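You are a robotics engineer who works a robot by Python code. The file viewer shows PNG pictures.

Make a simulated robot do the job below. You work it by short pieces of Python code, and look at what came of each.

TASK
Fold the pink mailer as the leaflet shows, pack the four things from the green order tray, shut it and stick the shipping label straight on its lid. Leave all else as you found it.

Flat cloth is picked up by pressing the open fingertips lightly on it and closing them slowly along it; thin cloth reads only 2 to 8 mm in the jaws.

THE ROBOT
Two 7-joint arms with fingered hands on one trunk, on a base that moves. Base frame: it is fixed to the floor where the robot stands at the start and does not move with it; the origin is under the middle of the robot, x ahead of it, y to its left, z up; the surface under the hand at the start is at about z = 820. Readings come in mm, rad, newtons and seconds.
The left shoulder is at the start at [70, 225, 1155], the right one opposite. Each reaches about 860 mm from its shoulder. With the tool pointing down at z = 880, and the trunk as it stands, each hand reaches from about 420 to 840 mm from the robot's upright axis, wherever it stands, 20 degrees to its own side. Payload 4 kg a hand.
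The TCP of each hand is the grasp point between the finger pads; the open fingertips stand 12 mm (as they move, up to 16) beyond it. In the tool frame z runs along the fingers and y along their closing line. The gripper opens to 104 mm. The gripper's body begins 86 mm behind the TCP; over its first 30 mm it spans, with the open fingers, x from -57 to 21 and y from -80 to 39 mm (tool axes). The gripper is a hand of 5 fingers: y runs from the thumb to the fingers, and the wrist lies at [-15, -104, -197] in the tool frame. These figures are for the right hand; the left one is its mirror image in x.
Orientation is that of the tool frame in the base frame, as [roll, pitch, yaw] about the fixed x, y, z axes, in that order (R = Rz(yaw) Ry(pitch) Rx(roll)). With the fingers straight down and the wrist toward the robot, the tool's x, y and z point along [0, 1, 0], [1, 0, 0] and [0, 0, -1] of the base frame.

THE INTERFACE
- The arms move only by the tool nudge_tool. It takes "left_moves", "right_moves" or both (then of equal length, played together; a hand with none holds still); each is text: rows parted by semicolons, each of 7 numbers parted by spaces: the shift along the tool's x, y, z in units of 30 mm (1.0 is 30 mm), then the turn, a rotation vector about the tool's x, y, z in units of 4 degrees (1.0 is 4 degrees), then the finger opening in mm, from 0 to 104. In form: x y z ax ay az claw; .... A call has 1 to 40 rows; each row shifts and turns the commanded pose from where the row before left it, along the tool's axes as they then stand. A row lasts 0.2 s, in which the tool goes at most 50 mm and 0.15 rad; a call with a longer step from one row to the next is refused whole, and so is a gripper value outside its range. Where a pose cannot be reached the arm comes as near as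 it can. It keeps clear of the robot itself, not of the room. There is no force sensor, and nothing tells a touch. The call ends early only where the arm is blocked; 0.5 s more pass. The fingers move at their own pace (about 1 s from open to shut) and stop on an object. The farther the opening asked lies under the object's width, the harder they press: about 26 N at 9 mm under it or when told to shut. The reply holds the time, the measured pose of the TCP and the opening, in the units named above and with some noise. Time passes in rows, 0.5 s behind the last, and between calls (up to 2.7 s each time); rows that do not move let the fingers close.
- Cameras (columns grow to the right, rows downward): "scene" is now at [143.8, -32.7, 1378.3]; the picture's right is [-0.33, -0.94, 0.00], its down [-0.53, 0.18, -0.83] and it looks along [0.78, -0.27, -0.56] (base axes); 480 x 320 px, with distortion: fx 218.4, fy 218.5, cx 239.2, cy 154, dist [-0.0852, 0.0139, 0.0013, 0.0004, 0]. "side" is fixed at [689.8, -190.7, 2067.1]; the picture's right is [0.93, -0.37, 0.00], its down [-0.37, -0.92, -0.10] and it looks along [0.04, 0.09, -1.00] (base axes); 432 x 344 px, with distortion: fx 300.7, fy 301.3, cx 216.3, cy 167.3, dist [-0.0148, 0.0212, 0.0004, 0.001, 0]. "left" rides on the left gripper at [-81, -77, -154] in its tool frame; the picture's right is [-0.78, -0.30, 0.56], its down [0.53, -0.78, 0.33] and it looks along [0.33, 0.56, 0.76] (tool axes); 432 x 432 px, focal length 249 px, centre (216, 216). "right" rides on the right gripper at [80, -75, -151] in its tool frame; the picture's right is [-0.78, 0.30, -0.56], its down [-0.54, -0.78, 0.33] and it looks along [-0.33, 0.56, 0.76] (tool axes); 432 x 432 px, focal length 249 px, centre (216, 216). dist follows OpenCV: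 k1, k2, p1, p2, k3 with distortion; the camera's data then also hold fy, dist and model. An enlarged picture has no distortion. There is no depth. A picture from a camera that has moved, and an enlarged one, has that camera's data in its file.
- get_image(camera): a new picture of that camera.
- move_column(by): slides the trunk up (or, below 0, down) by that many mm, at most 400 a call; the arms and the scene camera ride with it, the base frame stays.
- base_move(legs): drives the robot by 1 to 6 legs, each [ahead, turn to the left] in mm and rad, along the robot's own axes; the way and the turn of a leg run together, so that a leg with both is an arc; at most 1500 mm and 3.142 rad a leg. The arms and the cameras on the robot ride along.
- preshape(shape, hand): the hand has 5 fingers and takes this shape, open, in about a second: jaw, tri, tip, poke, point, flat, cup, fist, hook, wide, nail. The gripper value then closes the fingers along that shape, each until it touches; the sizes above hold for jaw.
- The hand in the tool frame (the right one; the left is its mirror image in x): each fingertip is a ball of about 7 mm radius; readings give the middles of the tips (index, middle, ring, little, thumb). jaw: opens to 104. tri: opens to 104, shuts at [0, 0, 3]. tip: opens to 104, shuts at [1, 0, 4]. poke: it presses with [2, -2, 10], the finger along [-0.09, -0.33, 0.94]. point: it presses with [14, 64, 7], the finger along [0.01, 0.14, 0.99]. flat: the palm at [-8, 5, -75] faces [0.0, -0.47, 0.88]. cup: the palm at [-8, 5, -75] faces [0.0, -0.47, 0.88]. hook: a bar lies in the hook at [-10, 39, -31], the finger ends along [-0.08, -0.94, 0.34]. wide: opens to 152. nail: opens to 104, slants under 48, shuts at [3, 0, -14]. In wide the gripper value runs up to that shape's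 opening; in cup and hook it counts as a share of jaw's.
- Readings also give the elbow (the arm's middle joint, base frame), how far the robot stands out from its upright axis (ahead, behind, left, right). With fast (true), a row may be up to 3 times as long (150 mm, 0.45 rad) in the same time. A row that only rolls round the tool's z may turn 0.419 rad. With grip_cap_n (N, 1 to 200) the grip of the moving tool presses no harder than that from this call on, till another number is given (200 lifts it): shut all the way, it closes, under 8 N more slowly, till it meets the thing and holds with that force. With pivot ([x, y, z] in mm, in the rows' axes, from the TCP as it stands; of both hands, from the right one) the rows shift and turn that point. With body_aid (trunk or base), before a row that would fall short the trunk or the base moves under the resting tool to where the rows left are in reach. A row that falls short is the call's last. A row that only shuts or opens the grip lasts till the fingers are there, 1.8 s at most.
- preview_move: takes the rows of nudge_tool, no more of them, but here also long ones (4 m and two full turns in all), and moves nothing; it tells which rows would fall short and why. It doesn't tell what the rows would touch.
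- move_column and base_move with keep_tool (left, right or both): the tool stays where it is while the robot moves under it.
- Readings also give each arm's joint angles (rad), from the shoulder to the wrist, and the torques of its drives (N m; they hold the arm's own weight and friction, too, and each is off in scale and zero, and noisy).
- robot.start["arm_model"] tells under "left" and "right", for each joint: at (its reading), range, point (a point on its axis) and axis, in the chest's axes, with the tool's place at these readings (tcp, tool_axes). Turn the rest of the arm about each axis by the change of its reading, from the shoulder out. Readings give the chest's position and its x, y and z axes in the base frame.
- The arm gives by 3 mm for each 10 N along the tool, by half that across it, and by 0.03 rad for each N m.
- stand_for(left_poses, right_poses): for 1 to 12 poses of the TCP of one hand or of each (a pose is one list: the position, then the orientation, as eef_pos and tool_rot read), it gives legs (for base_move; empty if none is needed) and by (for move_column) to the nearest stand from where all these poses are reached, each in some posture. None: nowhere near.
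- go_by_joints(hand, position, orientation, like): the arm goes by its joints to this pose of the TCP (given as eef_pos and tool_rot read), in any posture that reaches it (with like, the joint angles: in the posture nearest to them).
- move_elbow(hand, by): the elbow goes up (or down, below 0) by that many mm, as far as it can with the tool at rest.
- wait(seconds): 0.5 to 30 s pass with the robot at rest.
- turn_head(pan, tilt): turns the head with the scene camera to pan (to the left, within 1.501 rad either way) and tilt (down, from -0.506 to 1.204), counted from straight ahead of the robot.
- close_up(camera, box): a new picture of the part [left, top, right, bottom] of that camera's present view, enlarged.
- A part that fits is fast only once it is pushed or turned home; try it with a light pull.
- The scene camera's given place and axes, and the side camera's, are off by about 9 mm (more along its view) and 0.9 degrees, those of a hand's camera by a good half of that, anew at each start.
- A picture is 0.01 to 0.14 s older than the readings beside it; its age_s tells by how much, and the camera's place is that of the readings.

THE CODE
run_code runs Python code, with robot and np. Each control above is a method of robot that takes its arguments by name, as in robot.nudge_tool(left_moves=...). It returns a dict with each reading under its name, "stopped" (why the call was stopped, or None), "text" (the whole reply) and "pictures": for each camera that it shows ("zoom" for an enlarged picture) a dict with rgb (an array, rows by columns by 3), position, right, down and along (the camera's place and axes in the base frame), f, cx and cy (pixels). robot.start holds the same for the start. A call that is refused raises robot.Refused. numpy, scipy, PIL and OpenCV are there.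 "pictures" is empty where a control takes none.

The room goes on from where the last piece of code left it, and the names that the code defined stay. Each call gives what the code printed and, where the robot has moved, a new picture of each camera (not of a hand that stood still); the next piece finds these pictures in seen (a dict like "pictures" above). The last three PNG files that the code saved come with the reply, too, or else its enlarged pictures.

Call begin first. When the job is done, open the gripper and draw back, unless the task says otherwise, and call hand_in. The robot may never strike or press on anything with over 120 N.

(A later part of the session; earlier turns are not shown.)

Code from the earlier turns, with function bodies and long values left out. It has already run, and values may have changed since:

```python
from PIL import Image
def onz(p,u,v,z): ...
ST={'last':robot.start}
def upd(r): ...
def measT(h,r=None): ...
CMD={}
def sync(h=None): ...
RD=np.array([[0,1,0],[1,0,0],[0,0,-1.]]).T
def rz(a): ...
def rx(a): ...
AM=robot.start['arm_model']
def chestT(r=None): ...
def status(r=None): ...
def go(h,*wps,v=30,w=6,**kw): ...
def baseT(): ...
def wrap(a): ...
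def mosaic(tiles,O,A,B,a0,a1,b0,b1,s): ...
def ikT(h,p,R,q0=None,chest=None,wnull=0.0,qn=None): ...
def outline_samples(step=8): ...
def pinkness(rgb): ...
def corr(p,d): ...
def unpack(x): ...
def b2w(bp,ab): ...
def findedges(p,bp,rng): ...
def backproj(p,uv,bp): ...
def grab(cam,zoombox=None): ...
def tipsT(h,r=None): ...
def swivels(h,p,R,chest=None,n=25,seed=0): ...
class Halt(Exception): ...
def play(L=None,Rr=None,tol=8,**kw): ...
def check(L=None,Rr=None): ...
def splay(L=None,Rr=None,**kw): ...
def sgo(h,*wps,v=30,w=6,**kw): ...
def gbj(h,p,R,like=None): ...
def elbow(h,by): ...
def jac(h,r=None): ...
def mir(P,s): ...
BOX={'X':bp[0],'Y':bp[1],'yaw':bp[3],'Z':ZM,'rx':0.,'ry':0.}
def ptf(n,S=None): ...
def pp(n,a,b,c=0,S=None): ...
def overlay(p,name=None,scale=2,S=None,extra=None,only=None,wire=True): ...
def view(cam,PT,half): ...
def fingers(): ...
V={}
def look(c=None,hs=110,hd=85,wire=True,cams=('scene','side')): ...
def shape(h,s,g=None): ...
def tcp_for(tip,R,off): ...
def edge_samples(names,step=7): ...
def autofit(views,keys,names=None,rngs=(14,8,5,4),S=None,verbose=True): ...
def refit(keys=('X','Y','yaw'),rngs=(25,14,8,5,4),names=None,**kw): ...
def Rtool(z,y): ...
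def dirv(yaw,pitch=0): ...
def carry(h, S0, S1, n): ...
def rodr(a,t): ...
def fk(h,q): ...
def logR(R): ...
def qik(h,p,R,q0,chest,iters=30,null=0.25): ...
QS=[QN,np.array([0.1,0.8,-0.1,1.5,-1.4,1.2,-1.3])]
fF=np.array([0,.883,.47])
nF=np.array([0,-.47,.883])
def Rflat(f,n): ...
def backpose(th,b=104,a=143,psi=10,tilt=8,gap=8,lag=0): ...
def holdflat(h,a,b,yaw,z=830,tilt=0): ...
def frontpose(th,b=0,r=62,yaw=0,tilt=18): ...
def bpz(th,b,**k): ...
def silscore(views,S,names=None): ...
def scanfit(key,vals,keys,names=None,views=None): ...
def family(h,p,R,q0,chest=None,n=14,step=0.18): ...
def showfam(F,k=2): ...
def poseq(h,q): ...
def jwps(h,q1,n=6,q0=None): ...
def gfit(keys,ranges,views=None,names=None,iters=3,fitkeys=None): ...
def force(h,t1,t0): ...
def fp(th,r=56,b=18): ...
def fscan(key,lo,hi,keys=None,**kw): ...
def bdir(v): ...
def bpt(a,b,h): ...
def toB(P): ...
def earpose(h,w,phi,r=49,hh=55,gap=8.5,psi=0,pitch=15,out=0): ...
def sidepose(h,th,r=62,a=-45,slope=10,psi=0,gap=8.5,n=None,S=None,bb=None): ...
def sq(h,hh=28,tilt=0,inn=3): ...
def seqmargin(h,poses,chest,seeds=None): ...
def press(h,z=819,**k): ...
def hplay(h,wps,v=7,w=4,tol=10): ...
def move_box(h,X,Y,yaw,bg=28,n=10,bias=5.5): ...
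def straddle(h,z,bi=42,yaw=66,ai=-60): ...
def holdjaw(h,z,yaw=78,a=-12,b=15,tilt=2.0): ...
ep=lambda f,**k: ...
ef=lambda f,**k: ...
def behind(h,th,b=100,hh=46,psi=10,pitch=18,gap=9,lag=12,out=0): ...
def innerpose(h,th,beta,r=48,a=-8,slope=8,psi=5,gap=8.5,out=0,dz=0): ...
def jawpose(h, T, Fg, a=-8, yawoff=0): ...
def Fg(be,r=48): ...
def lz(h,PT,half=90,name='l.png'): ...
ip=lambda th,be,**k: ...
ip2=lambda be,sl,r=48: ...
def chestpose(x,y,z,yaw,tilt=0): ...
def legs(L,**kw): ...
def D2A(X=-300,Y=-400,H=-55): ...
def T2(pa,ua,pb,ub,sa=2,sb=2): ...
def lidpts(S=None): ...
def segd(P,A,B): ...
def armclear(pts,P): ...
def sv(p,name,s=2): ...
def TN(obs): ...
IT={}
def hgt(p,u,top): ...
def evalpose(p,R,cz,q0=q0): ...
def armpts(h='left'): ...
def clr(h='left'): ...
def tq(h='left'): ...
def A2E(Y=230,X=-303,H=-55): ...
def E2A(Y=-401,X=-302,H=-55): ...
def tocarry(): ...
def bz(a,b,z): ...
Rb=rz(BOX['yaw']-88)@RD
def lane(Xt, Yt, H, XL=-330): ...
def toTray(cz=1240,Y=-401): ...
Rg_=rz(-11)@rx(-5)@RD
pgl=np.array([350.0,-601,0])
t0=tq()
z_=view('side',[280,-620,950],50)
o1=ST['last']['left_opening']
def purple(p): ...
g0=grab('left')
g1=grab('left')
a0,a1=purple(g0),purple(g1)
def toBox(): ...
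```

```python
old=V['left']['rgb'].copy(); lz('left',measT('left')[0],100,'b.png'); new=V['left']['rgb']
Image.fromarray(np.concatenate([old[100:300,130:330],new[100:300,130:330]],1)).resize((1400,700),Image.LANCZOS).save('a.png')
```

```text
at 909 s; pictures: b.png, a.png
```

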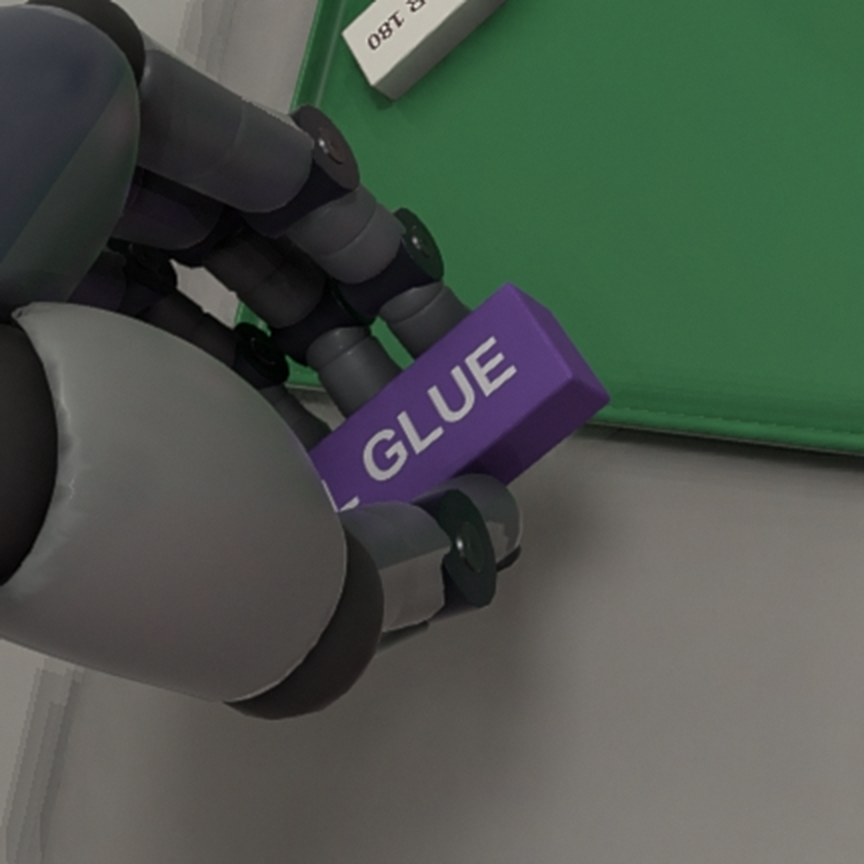

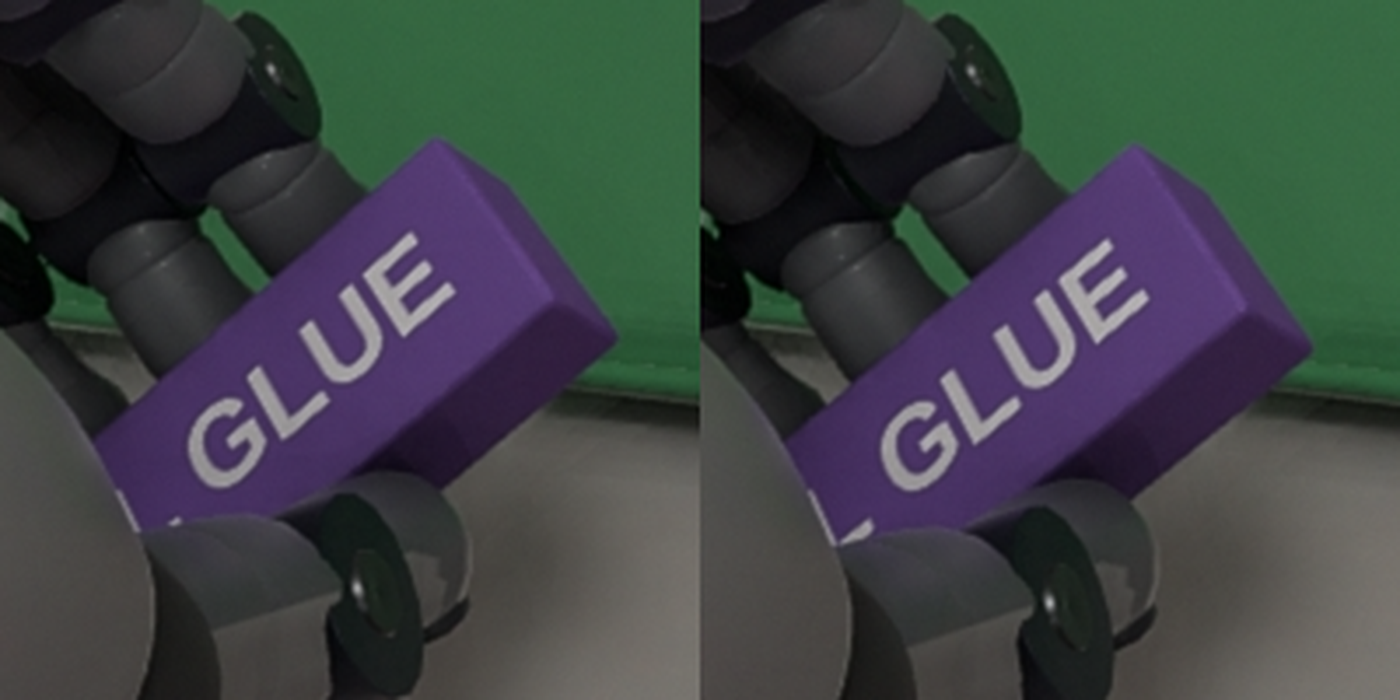

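```python
toBox()
Rb3=rz(BOX['yaw']-90)@rx(-3)@RD
sgo('left',(bz(-25,0,1180),Rb),(bz(-15,-15,1000),Rb),(bz(-8,-32,890),Rb3,None,15),v=25,w=6); status(); clr()
print(toB(tipsT('left')))
look(c=pp('base',20,0,60),hs=70,hd=70,cams=('scene',)); pl=grab('left'); overlay(pl,'a.png',extra=fingers())
```

```text
clear: leaflet 333 lid 242 elb [ 230. -223. 1340.]
base [-326.  -373.   -54.1] None
base [-325.  -370.5  -89.8] None
base [-329.9  223.2  -51.7] None
base [-303.3  189.1  -51.5] None
t 932.7 stopped: None
L [  74.9 -127.9  889.7] err [-0.4  0.7 -0.3] [ 0.  -0.1  0.3] open 18.1 jaw q [ 0.74  0.56 -1.17  1.31  1.55 -1.   -1.12] elb [ 163.  216. 1173.]
R [-294.6 -307.7 1175.2] err [-0.1  0.1  0.1] [0. 0. 0.] open 60.2 jaw q [ 1.15  1.64 -1.2   2.39  1.32 -0.91  0.4 ] elb [-698. -210. 1391.]
chest [-306.3  190.2 1379.6] hd -51.6
clear: leaflet 525 lid 69 elb [ 164.  215. 1172.]
[[-13.7 -49.1  63.7]
 [  2.4 -45.8  64. ]
 [ 18.1 -41.8  66.5]
 [ 35.5 -45.3  76.5]
 [ -9.  -15.4  63.9]]
at 933 s; pictures: scene, right, left, side, scene_v.png, a.png
```

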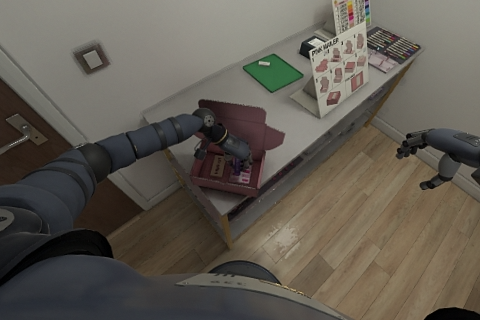

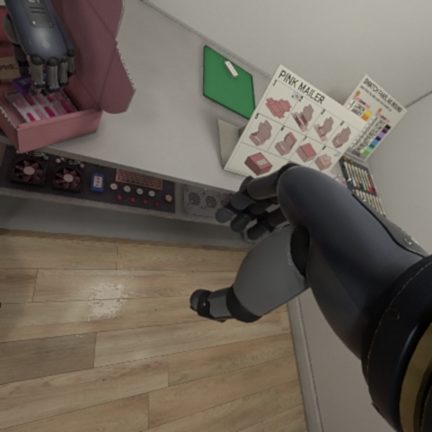

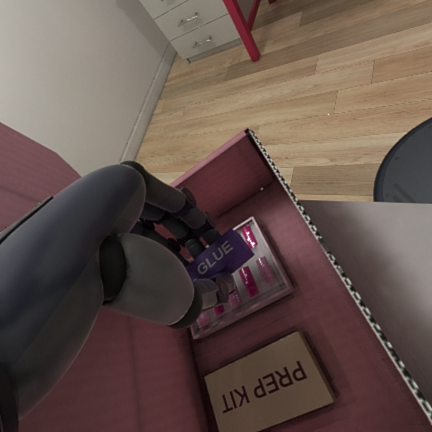

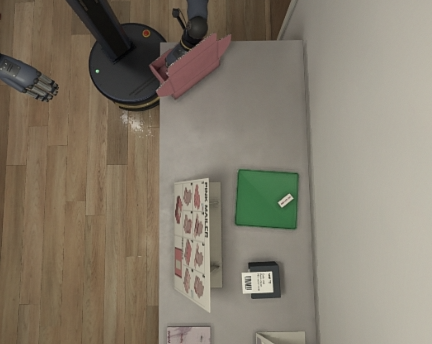

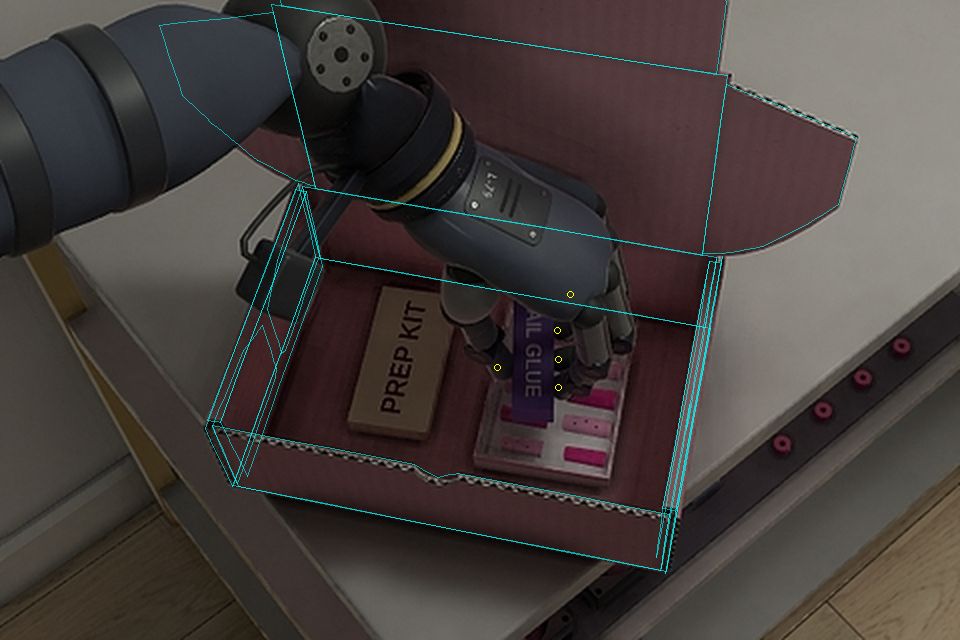

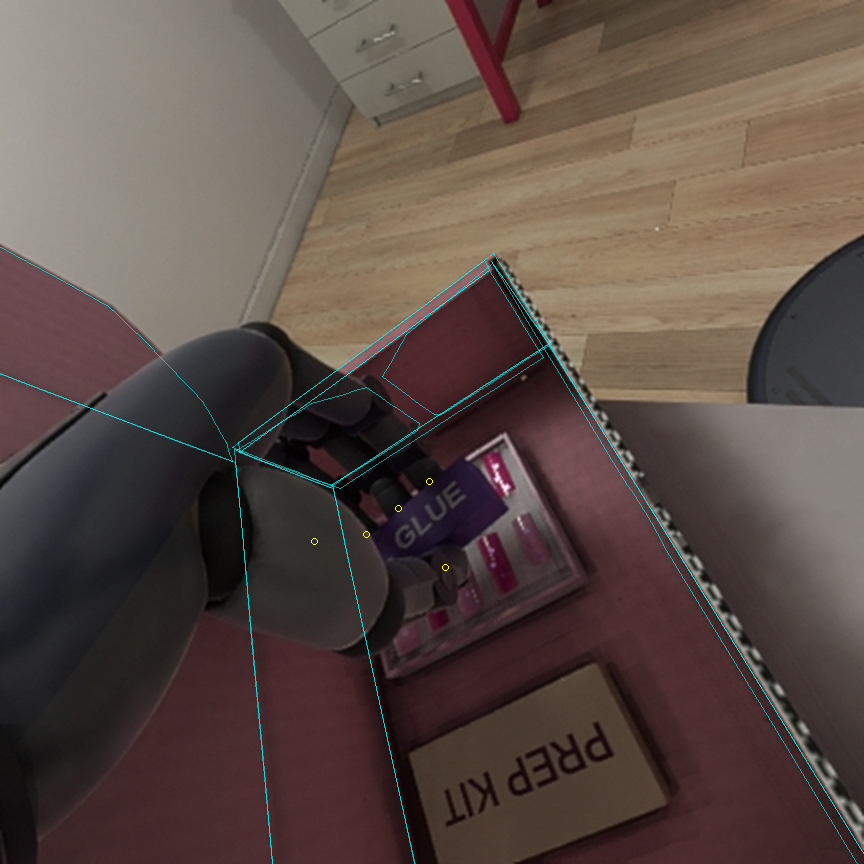

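```python
Rb3=rz(BOX['yaw']-91)@rx(-1.5)@RD
sgo('left',(bz(-4,-42,866),Rb3),v=10); t0=tq()
for z in (856,851,848.5):
    go('left',(bz(-4,-42,z),),v=5); print(z,toB(measT('left')[0]),force('left',tq(),t0),tipsT('left')[:,2])
go('left',(None,None,40)); print(ST['last']['left_opening'],toB(tipsT('left')))
sgo('left',(bz(-4,-42,875),None,40,8),(bz(-8,-30,930),Rb),(bz(-25,10,1050),),v=20)
look(c=pp('base',20,0,60),hs=70,hd=70,cams=('scene',))
```

```text
856 [ -3.5 -42.1  32.2] [-0.6  1.2 -0.1] [851.  851.7 854.5 864.9 851.5]
851 [ -4.  -41.7  27.8] [0.2 0.5 0.9] [846.6 847.3 850.1 860.5 847.1]
848.5 [ -5.4 -41.9  26.2] [-0.1  2.1  3.3] [845.4 845.7 848.2 858.9 845.5]
41.3 [[-10.6 -68.6  21.6]
 [  6.2 -71.   22.6]
 [ 22.9 -69.   24.3]
 [ 37.6 -71.7  36. ]
 [ -4.4 -12.6  22.9]]
at 940 s; pictures: scene, left, side, scene_v.png
```

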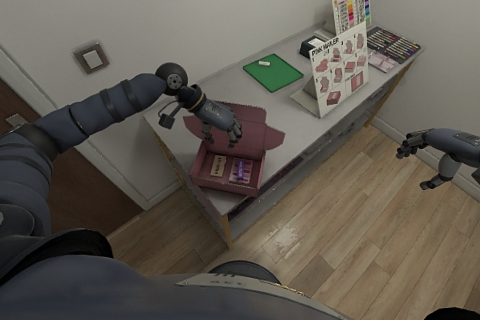

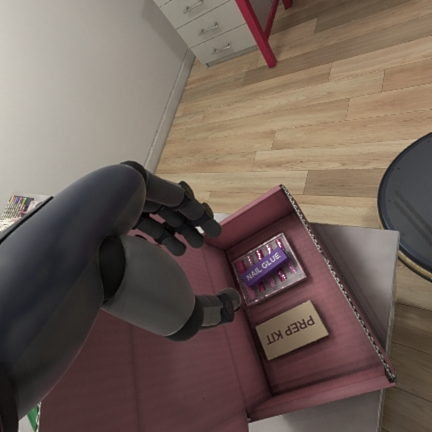

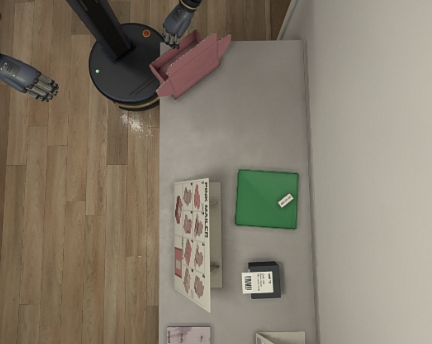

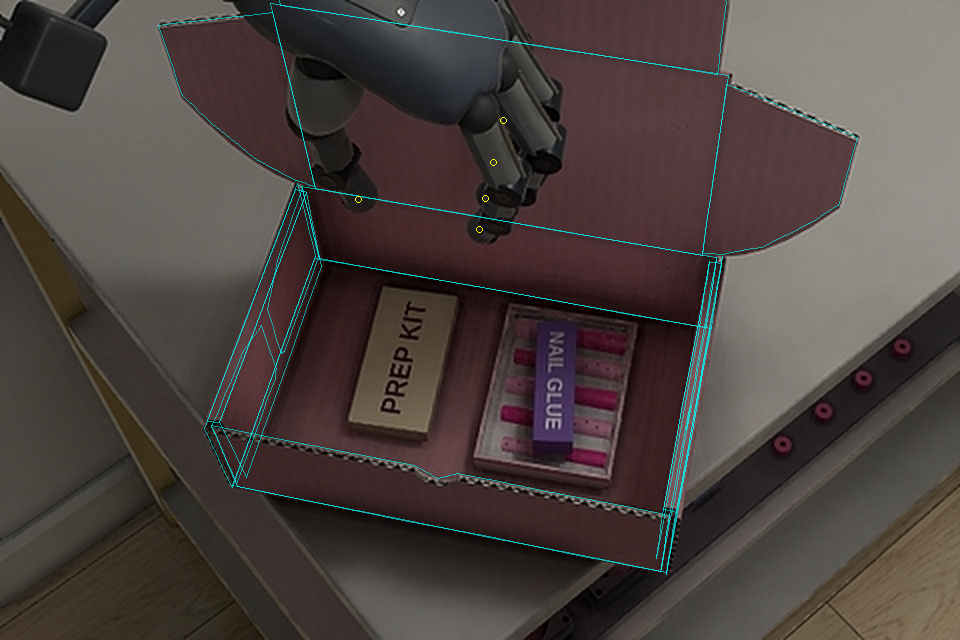

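```python
toTray(cz=1200)
Ru=rz(-53)@RD; pu=np.array([509,-680.5,0])-7*Ru[:,0]
sgo('left',([470,-630,930],Ru,44),(pu+[0,0,875],None,None,15),v=25); status(); clr()
pl=grab('left'); overlay(pl,'a.png',wire=False,extra=np.r_[fingers(),IT['buf']*[1,1,0]+[-1.7,2.7,836]])
```

```text
base [-332.5  222.8  -51.3] None
base [-336.   221.9  -89.1] None
base [-323.5 -366.4  -54.6] None
base [-305.2 -394.5  -54.6] None
clear: leaflet 278 lid 86 elb [ 239. -262. 1154.]
t 964.5 stopped: None
L [ 502.3 -686.7  875.1] err [-1.2 -2.   0.1] [-0.   0.3 -0.2] open 42.9 jaw q [ 1.12  0.78 -0.98  0.72  1.26 -0.86 -0.14] elb [ 227. -383. 1102.]
R [-323.1 -893.1  993.2] err [-1.3 -0.4 -0.2] [0. 0. 0.] open 60.2 jaw q [ 1.11  1.64 -1.16  2.39  1.32 -0.91  0.4 ] elb [-721. -773. 1208.]
chest [-305.8 -396.  1197.7] hd -54.7
clear: leaflet 175 lid 124 elb [ 229. -381. 1101.]
at 964 s; pictures: scene, right, left, side, a.png
```

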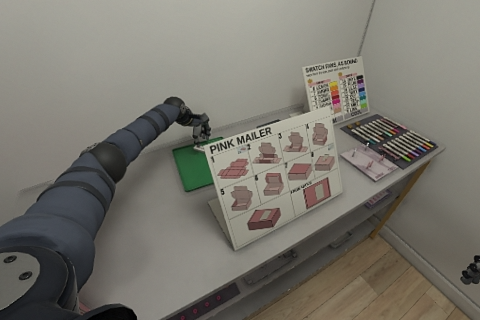

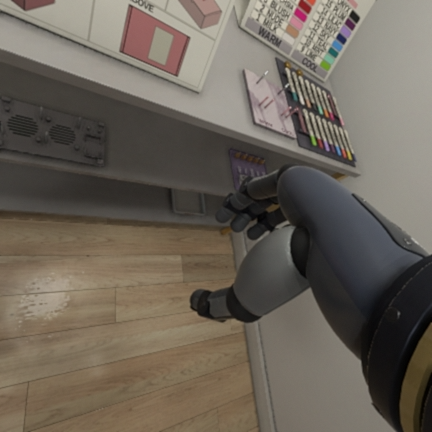

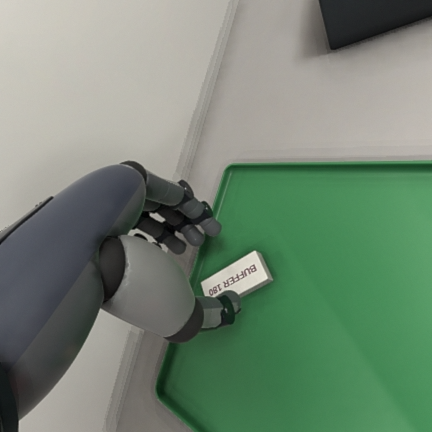

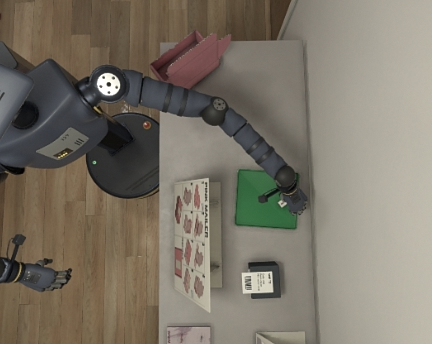

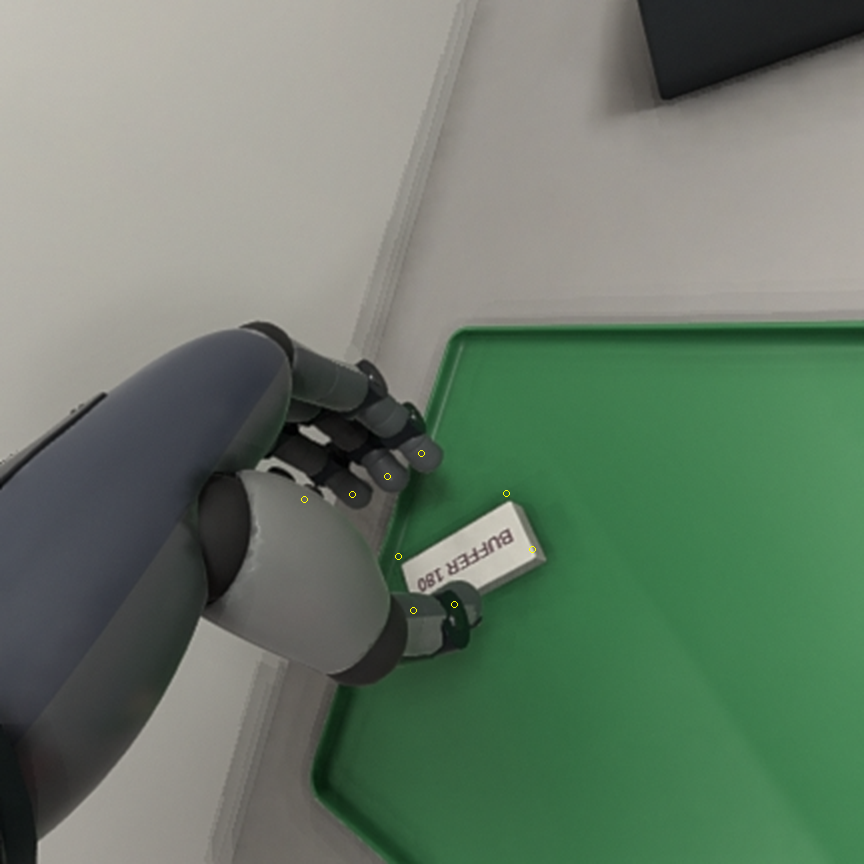

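```python
A_=[onz(pl,u[0]/2-.5,u[1]/2-.5,836) for u in [(401,564),(509,501),(535,556)]]; print(A_)
cb=(A_[0]+A_[2])/2; print(cb); pu=cb*[1,1,0]-7*Ru[:,0]+np.array([.6,1,0])
sgo('left',(pu+[0,0,852],Ru,42),v=10); t0=tq(); print(tipsT('left'))
for z in (843,839,837):
    go('left',(pu+[0,0,z],),v=5); print(z,measT('left')[0],force('left',tq(),t0),tipsT('left')[:,2])
lz('left',pu+[0,0,830],100,'a.png')
go('left',(None,None,0),grip_cap_n=12); print(ST['last']['left_opening'],tipsT('left'))
sgo('left',(pu+[0,0,850],),v=5); sgo('left',(pu+[-10,10,880],),v=10); print(ST['last']['left_opening'])
lz('left',measT('left')[0],100,'b.png')
sgo('left',([440,-560,900],rz(-65)@RD),v=20,w=5); upd(robot.wait(seconds=8)); print(ST['last']['left_opening'])
lz('left',measT('left')[0],100,'c.png')
```

```text
[array([ 538.7, -670. ,  836. ]), array([ 490.7, -705.8,  836. ]), array([ 474.9, -685.7,  836. ])]
[ 506.8 -677.9  836. ]
[[ 514.4 -708.8  847. ]
 [ 528.6 -697.4  846.8]
 [ 542.  -687.8  850. ]
 [ 554.6 -681.   863.5]
 [ 484.6 -657.6  847.9]]
843 [ 501.3 -681.1  841.5] [ 0.9 -0.1 -1. ] [837.6 837.5 840.8 854.2 838.6]
839 [ 500.8 -681.7  839.3] [ 1.  -0.5 -0.7] [835.4 835.3 838.6 852.  836.4]
837 [ 501.9 -682.2  837. ] [ 1.5 -1.2 -0.8] [833.4 833.  836.2 849.7 834.1]
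21.3 [[ 506.1 -696.7  833.4]
 [ 517.4 -686.5  833.2]
 [ 532.6 -676.1  836.9]
 [ 546.6 -670.8  848.8]
 [ 487.3 -662.1  834.5]]
15.5
15.5
at 981 s; pictures: scene, left, side, a.png, b.png, c.png
```

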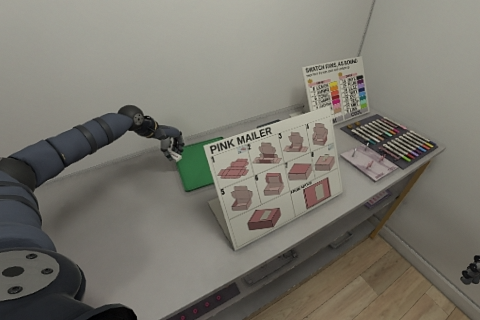

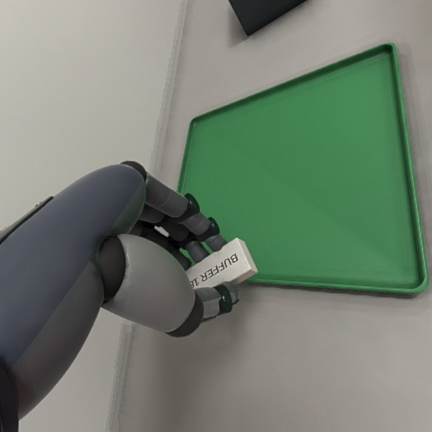

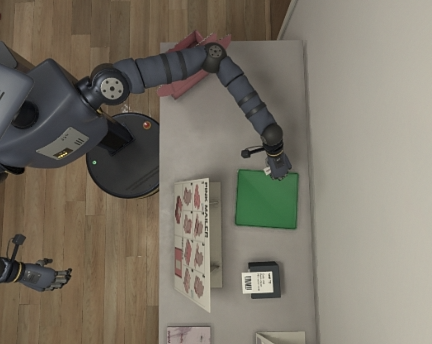

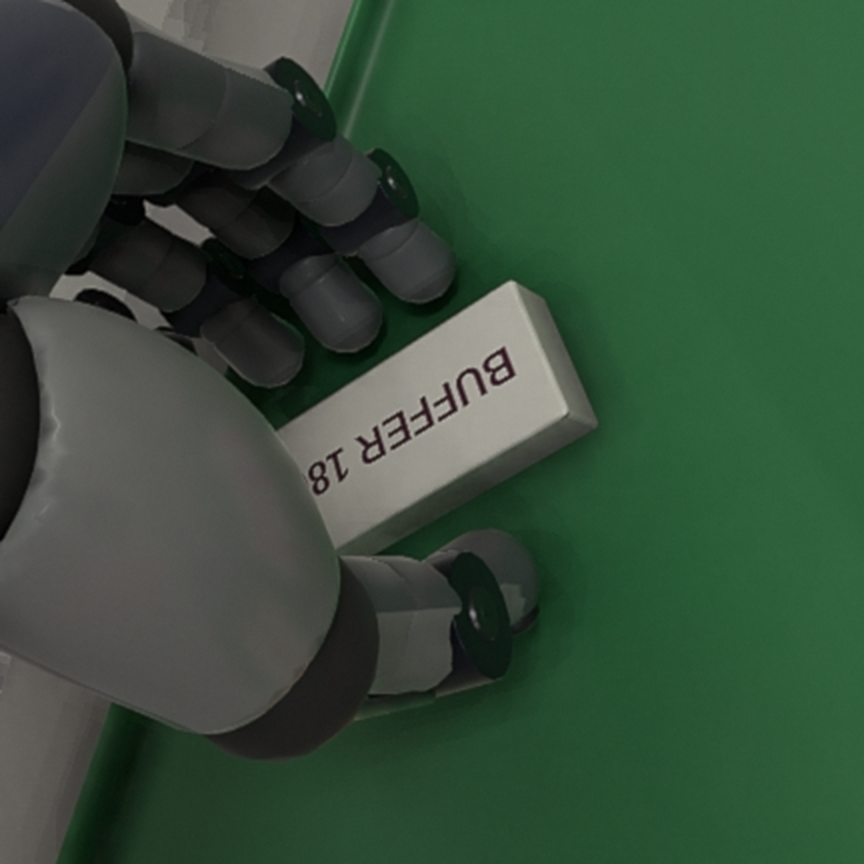

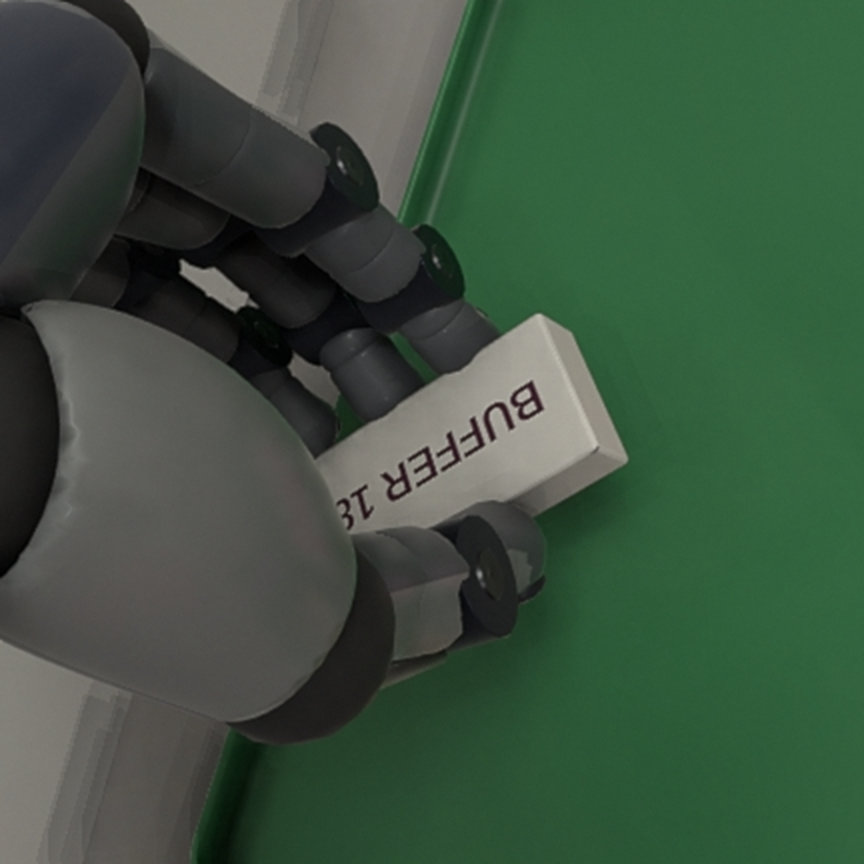

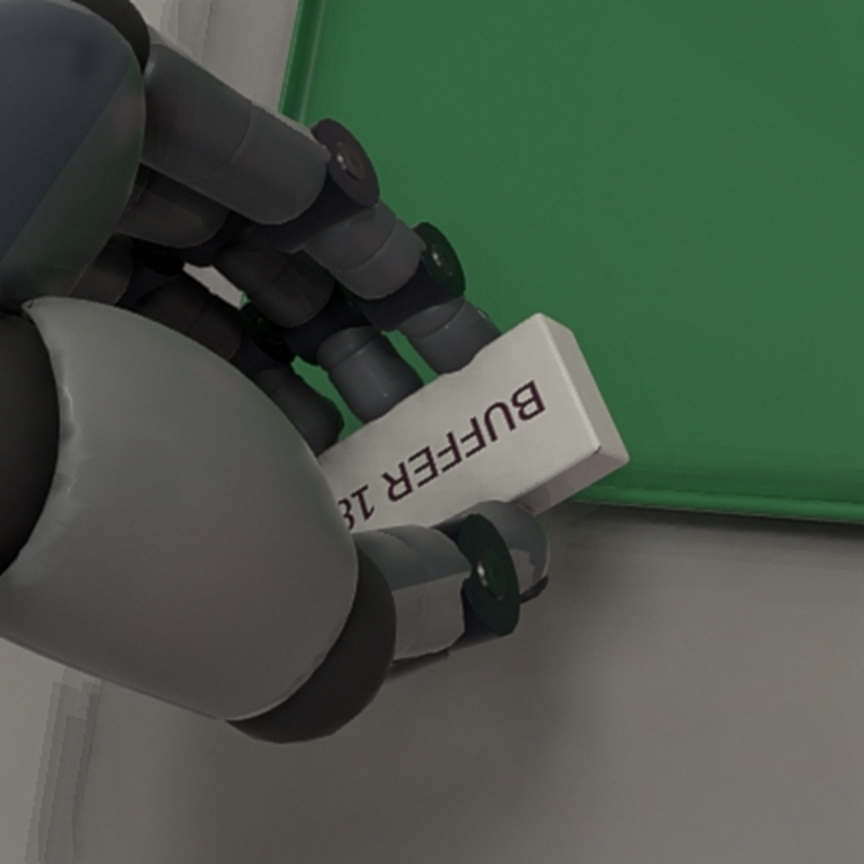

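```python
toBox()
Rb3=rz(BOX['yaw']-90)@RD
sgo('left',(bz(-25,20,1180),Rb),(bz(-15,35,1000),Rb),(bz(2,44,885),Rb3,None,15),v=25,w=6); status(); clr()
print(toB(tipsT('left')))
look(c=pp('base',20,0,60),hs=70,hd=70,cams=('scene',)); pl=grab('left'); overlay(pl,'a.png',extra=fingers())
```

```text
clear: leaflet 337 lid 240 elb [ 232. -226. 1336.]
base [-330.2 -360.1  -54.7] None
base [-329.4 -360.8  -90. ] None
base [-329.   214.   -51.4] None
base [-308.5  183.2  -51.7] None
t 1005.3 stopped: None
L [141.2 -88.7 883.7] err [-0.3  1.2 -1.3] [-0.1 -0.2  0.1] open 14.4 jaw q [ 0.69  0.69 -1.08  1.3   1.63 -1.02 -1.32] elb [ 178.  250. 1180.]
R [-297.5 -314.3 1176.1] err [-0.  -0.2  0. ] [0. 0. 0.] open 60.2 jaw q [ 1.15  1.64 -1.19  2.39  1.32 -0.92  0.4 ] elb [-700. -215. 1388.]
chest [-307.1  183.4 1379.5] hd -51.6
clear: leaflet 571 lid 76 elb [ 177.  253. 1181.]
[[-5.  32.4 57.1]
 [11.4 32.7 57.1]
 [27.8 31.3 59.7]
 [43.6 36.8 73.7]
 [-0.7 68.8 57.5]]
at 1005 s; pictures: scene, right, left, side, scene_v.png, a.png
```

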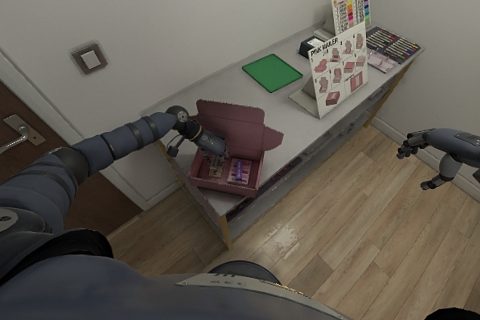

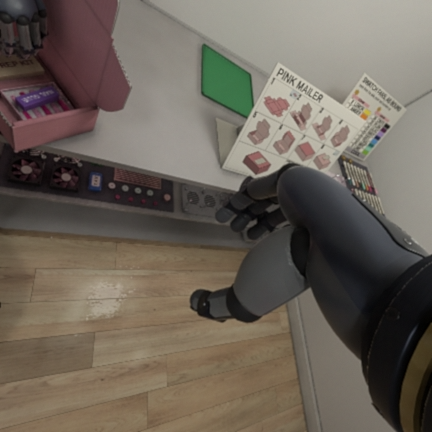

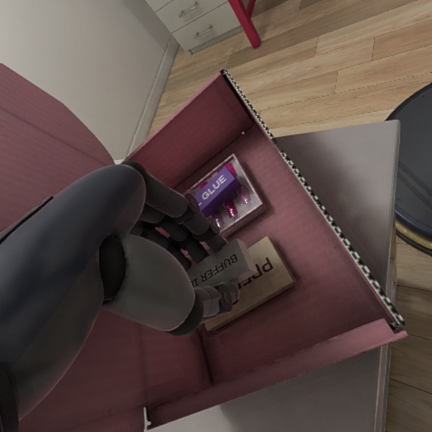

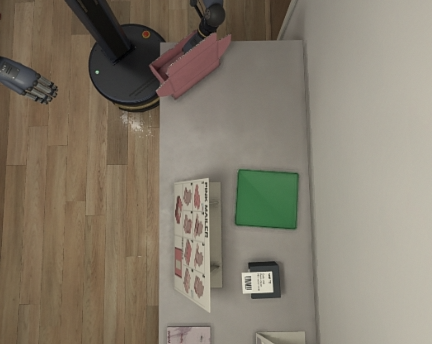

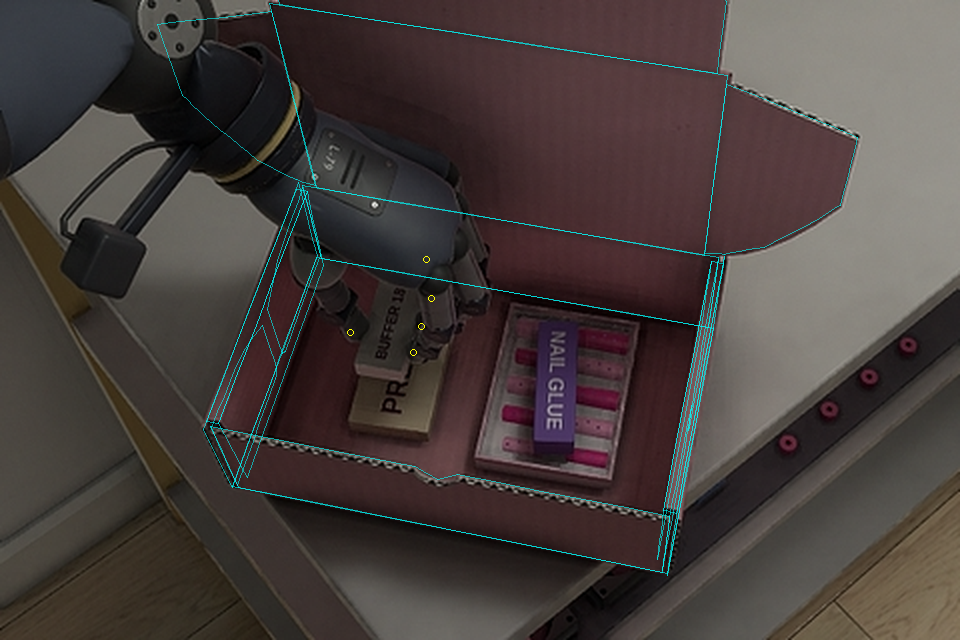

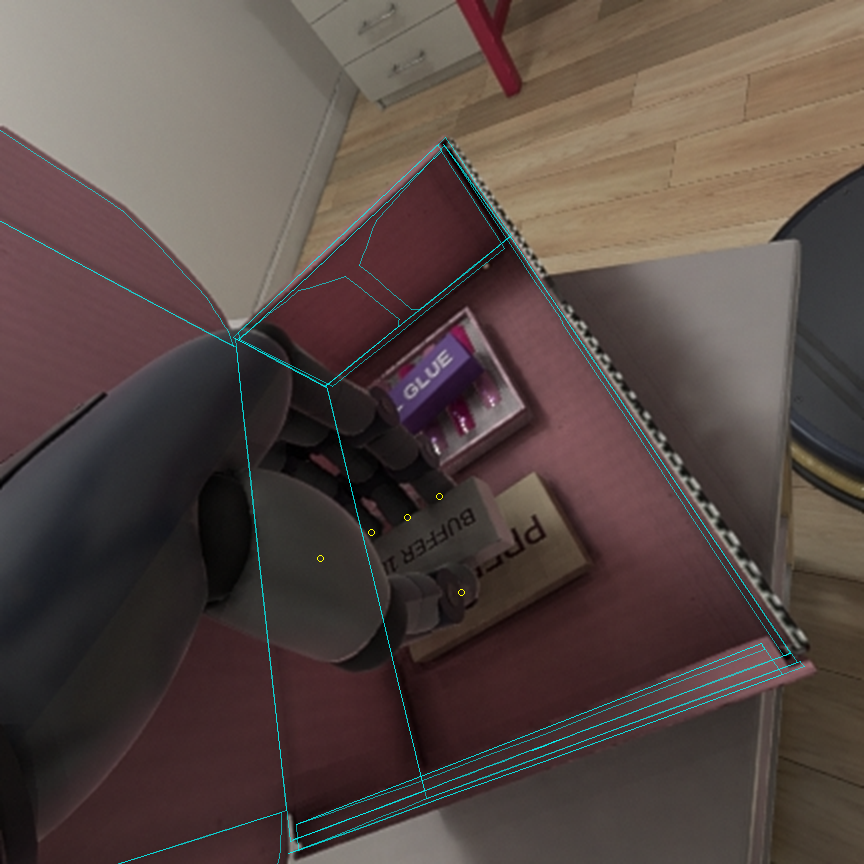

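```python
sgo('left',(bz(2,40,864),),v=10); t0=tq()
for z in (855,850,847.5):
    go('left',(bz(2,40,z),),v=5); print(z,toB(measT('left')[0]),force('left',tq(),t0),tipsT('left')[:,2])
go('left',(None,None,44)); print(ST['last']['left_opening'],toB(tipsT('left')))
sgo('left',(bz(2,40,875),None,44,8),(bz(-8,35,930),Rb),(bz(-45,60,1050),),v=20)
look(c=pp('base',20,0,60),hs=70,hd=70,cams=('scene',)); lz('left',bpt(0,0,20),110,'a.png')
```

```text
855 [-0.  39.8 31.1] [ 0.1  0.5 -0.4] [849.5 849.5 852.1 866.1 849.9]
850 [ 0.2 40.7 25.7] [-0.   0.2 -0.1] [844.1 844.1 846.7 860.7 844.5]
847.5 [ 0.2 41.  24.5] [-0.5  1.8  3. ] [842.8 842.9 845.5 859.5 843.3]
43.9 [[-5.9 11.1 19.5]
 [11.7 10.7 20.1]
 [27.7  9.3 25.3]
 [42.1  8.7 36.3]
 [ 0.3 69.4 21.5]]
at 1013 s; pictures: scene, left, side, scene_v.png, a.png
```

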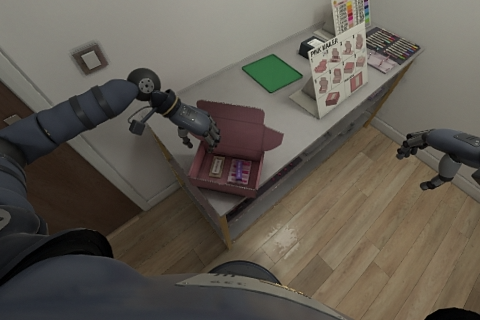

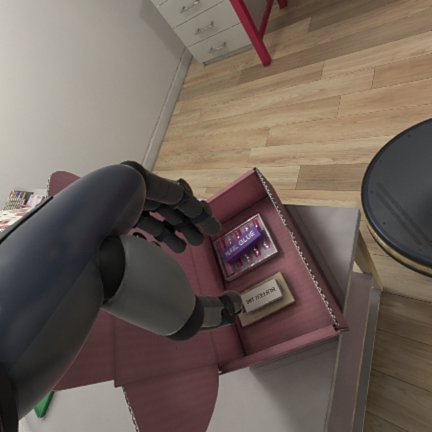

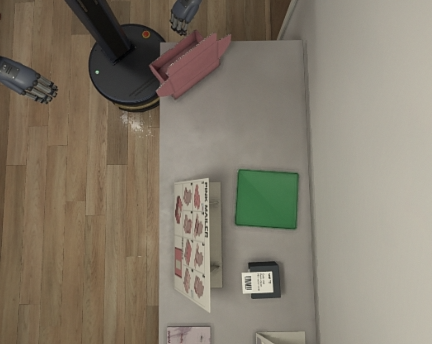

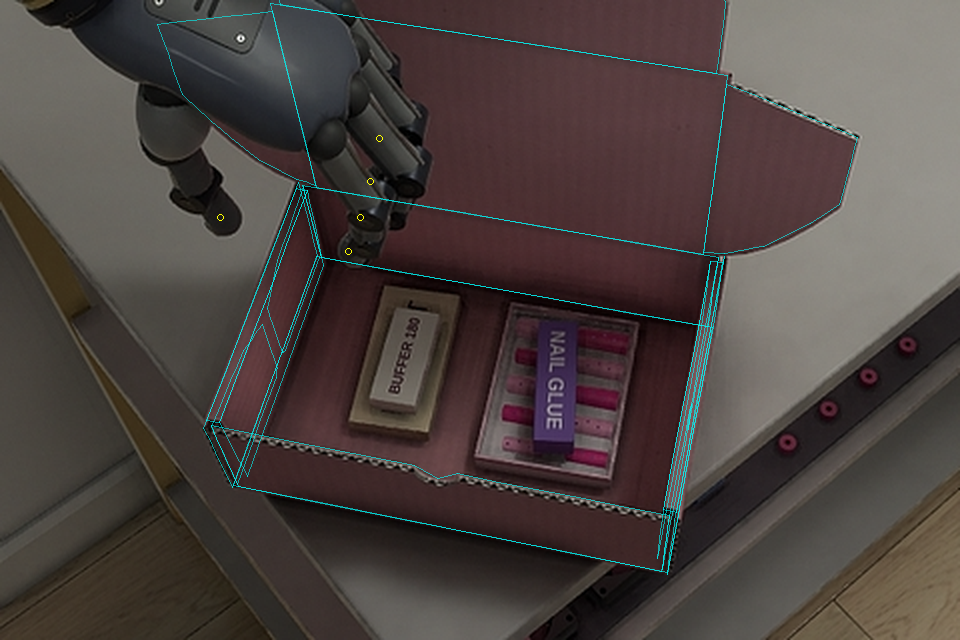

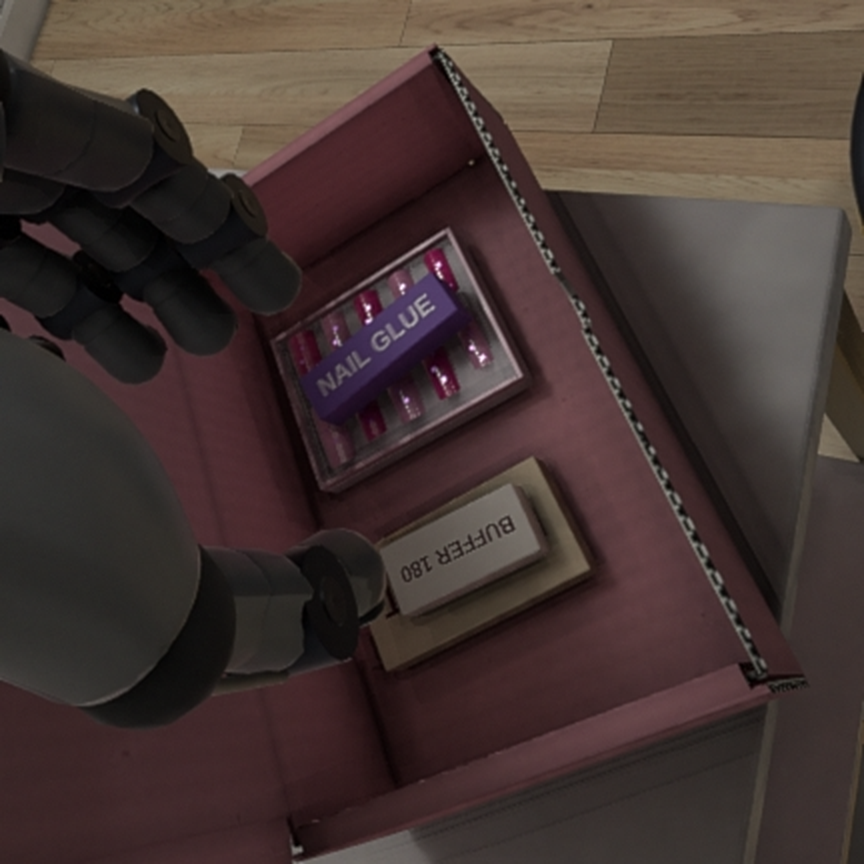

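```python
p,R,g=CMD['left']; sgo('left',(np.r_[p[:2],1190],),chestpose(440,230,-170,-35),v=35)
x,y,h=baseT(); a=np.degrees(np.arctan2(y-411,x+313))
legs([(0,a-h),(-np.hypot(x+313,y-411),0)]); x,y,h=baseT()
a=np.degrees(np.arctan2(276-y,-203-x)); legs([(0,a-h),(np.hypot(x+203,y-276),0),(0,-52.2-a)]); upd(robot.wait(seconds=1)); sync()
upd(robot.turn_head(pan=0,tilt=0.95)); status(); print(toB(chestT()[0]))
print(np.round(AM['left']['range'],2)); print(np.round(AM['right']['range'],2)); print(fF,nF,QS)
look(c=pp('base',20,0,100),hs=90,hd=70)
```

```text
base [-314.2  418.1  -88. ] None
base [-202.6  264.8  -53.5] None
t 1025.1 stopped: None
L [ 245.5   52.9 1211.4] err [-0.1  0.3  0.2] [-0.1 -0.   0. ] open 43.9 jaw q [ 1.01  1.28 -0.85  2.28  1.36 -1.19  0.34] elb [ 326.  453. 1335.]
R [-209.6 -230.3 1176.5] err [-0.1  0.3  0.1] [-0.  -0.1  0. ] open 60.2 jaw q [ 1.14  1.64 -1.19  2.39  1.31 -0.91  0.41] elb [-611. -120. 1388.]
chest [-205.8  267.2 1382. ] hd -53.4
[-493.   -11.9  559.5]
[[-1.1  3. ]
 [-0.4  2.6]
 [-2.6  2.6]
 [ 0.   2.5]
 [-2.9  2.9]
 [-2.   2. ]
 [-3.   3. ]]
[[-1.1  3. ]
 [-0.4  2.6]
 [-2.6  2.6]
 [ 0.   2.5]
 [-2.9  2.9]
 [-2.   2. ]
 [-3.   3. ]]
[0.  0.9 0.5] [ 0.  -0.5  0.9] [array([ 0.8,  0.5, -1. ,  1.7,  0.6, -1. ,  0.4]), array([ 0.1,  0.8, -0.1,  1.5, -1.4,  1.2, -1.3])]
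at 1025 s; pictures: scene, right, left, side, scene_v.png, side_v.png
```

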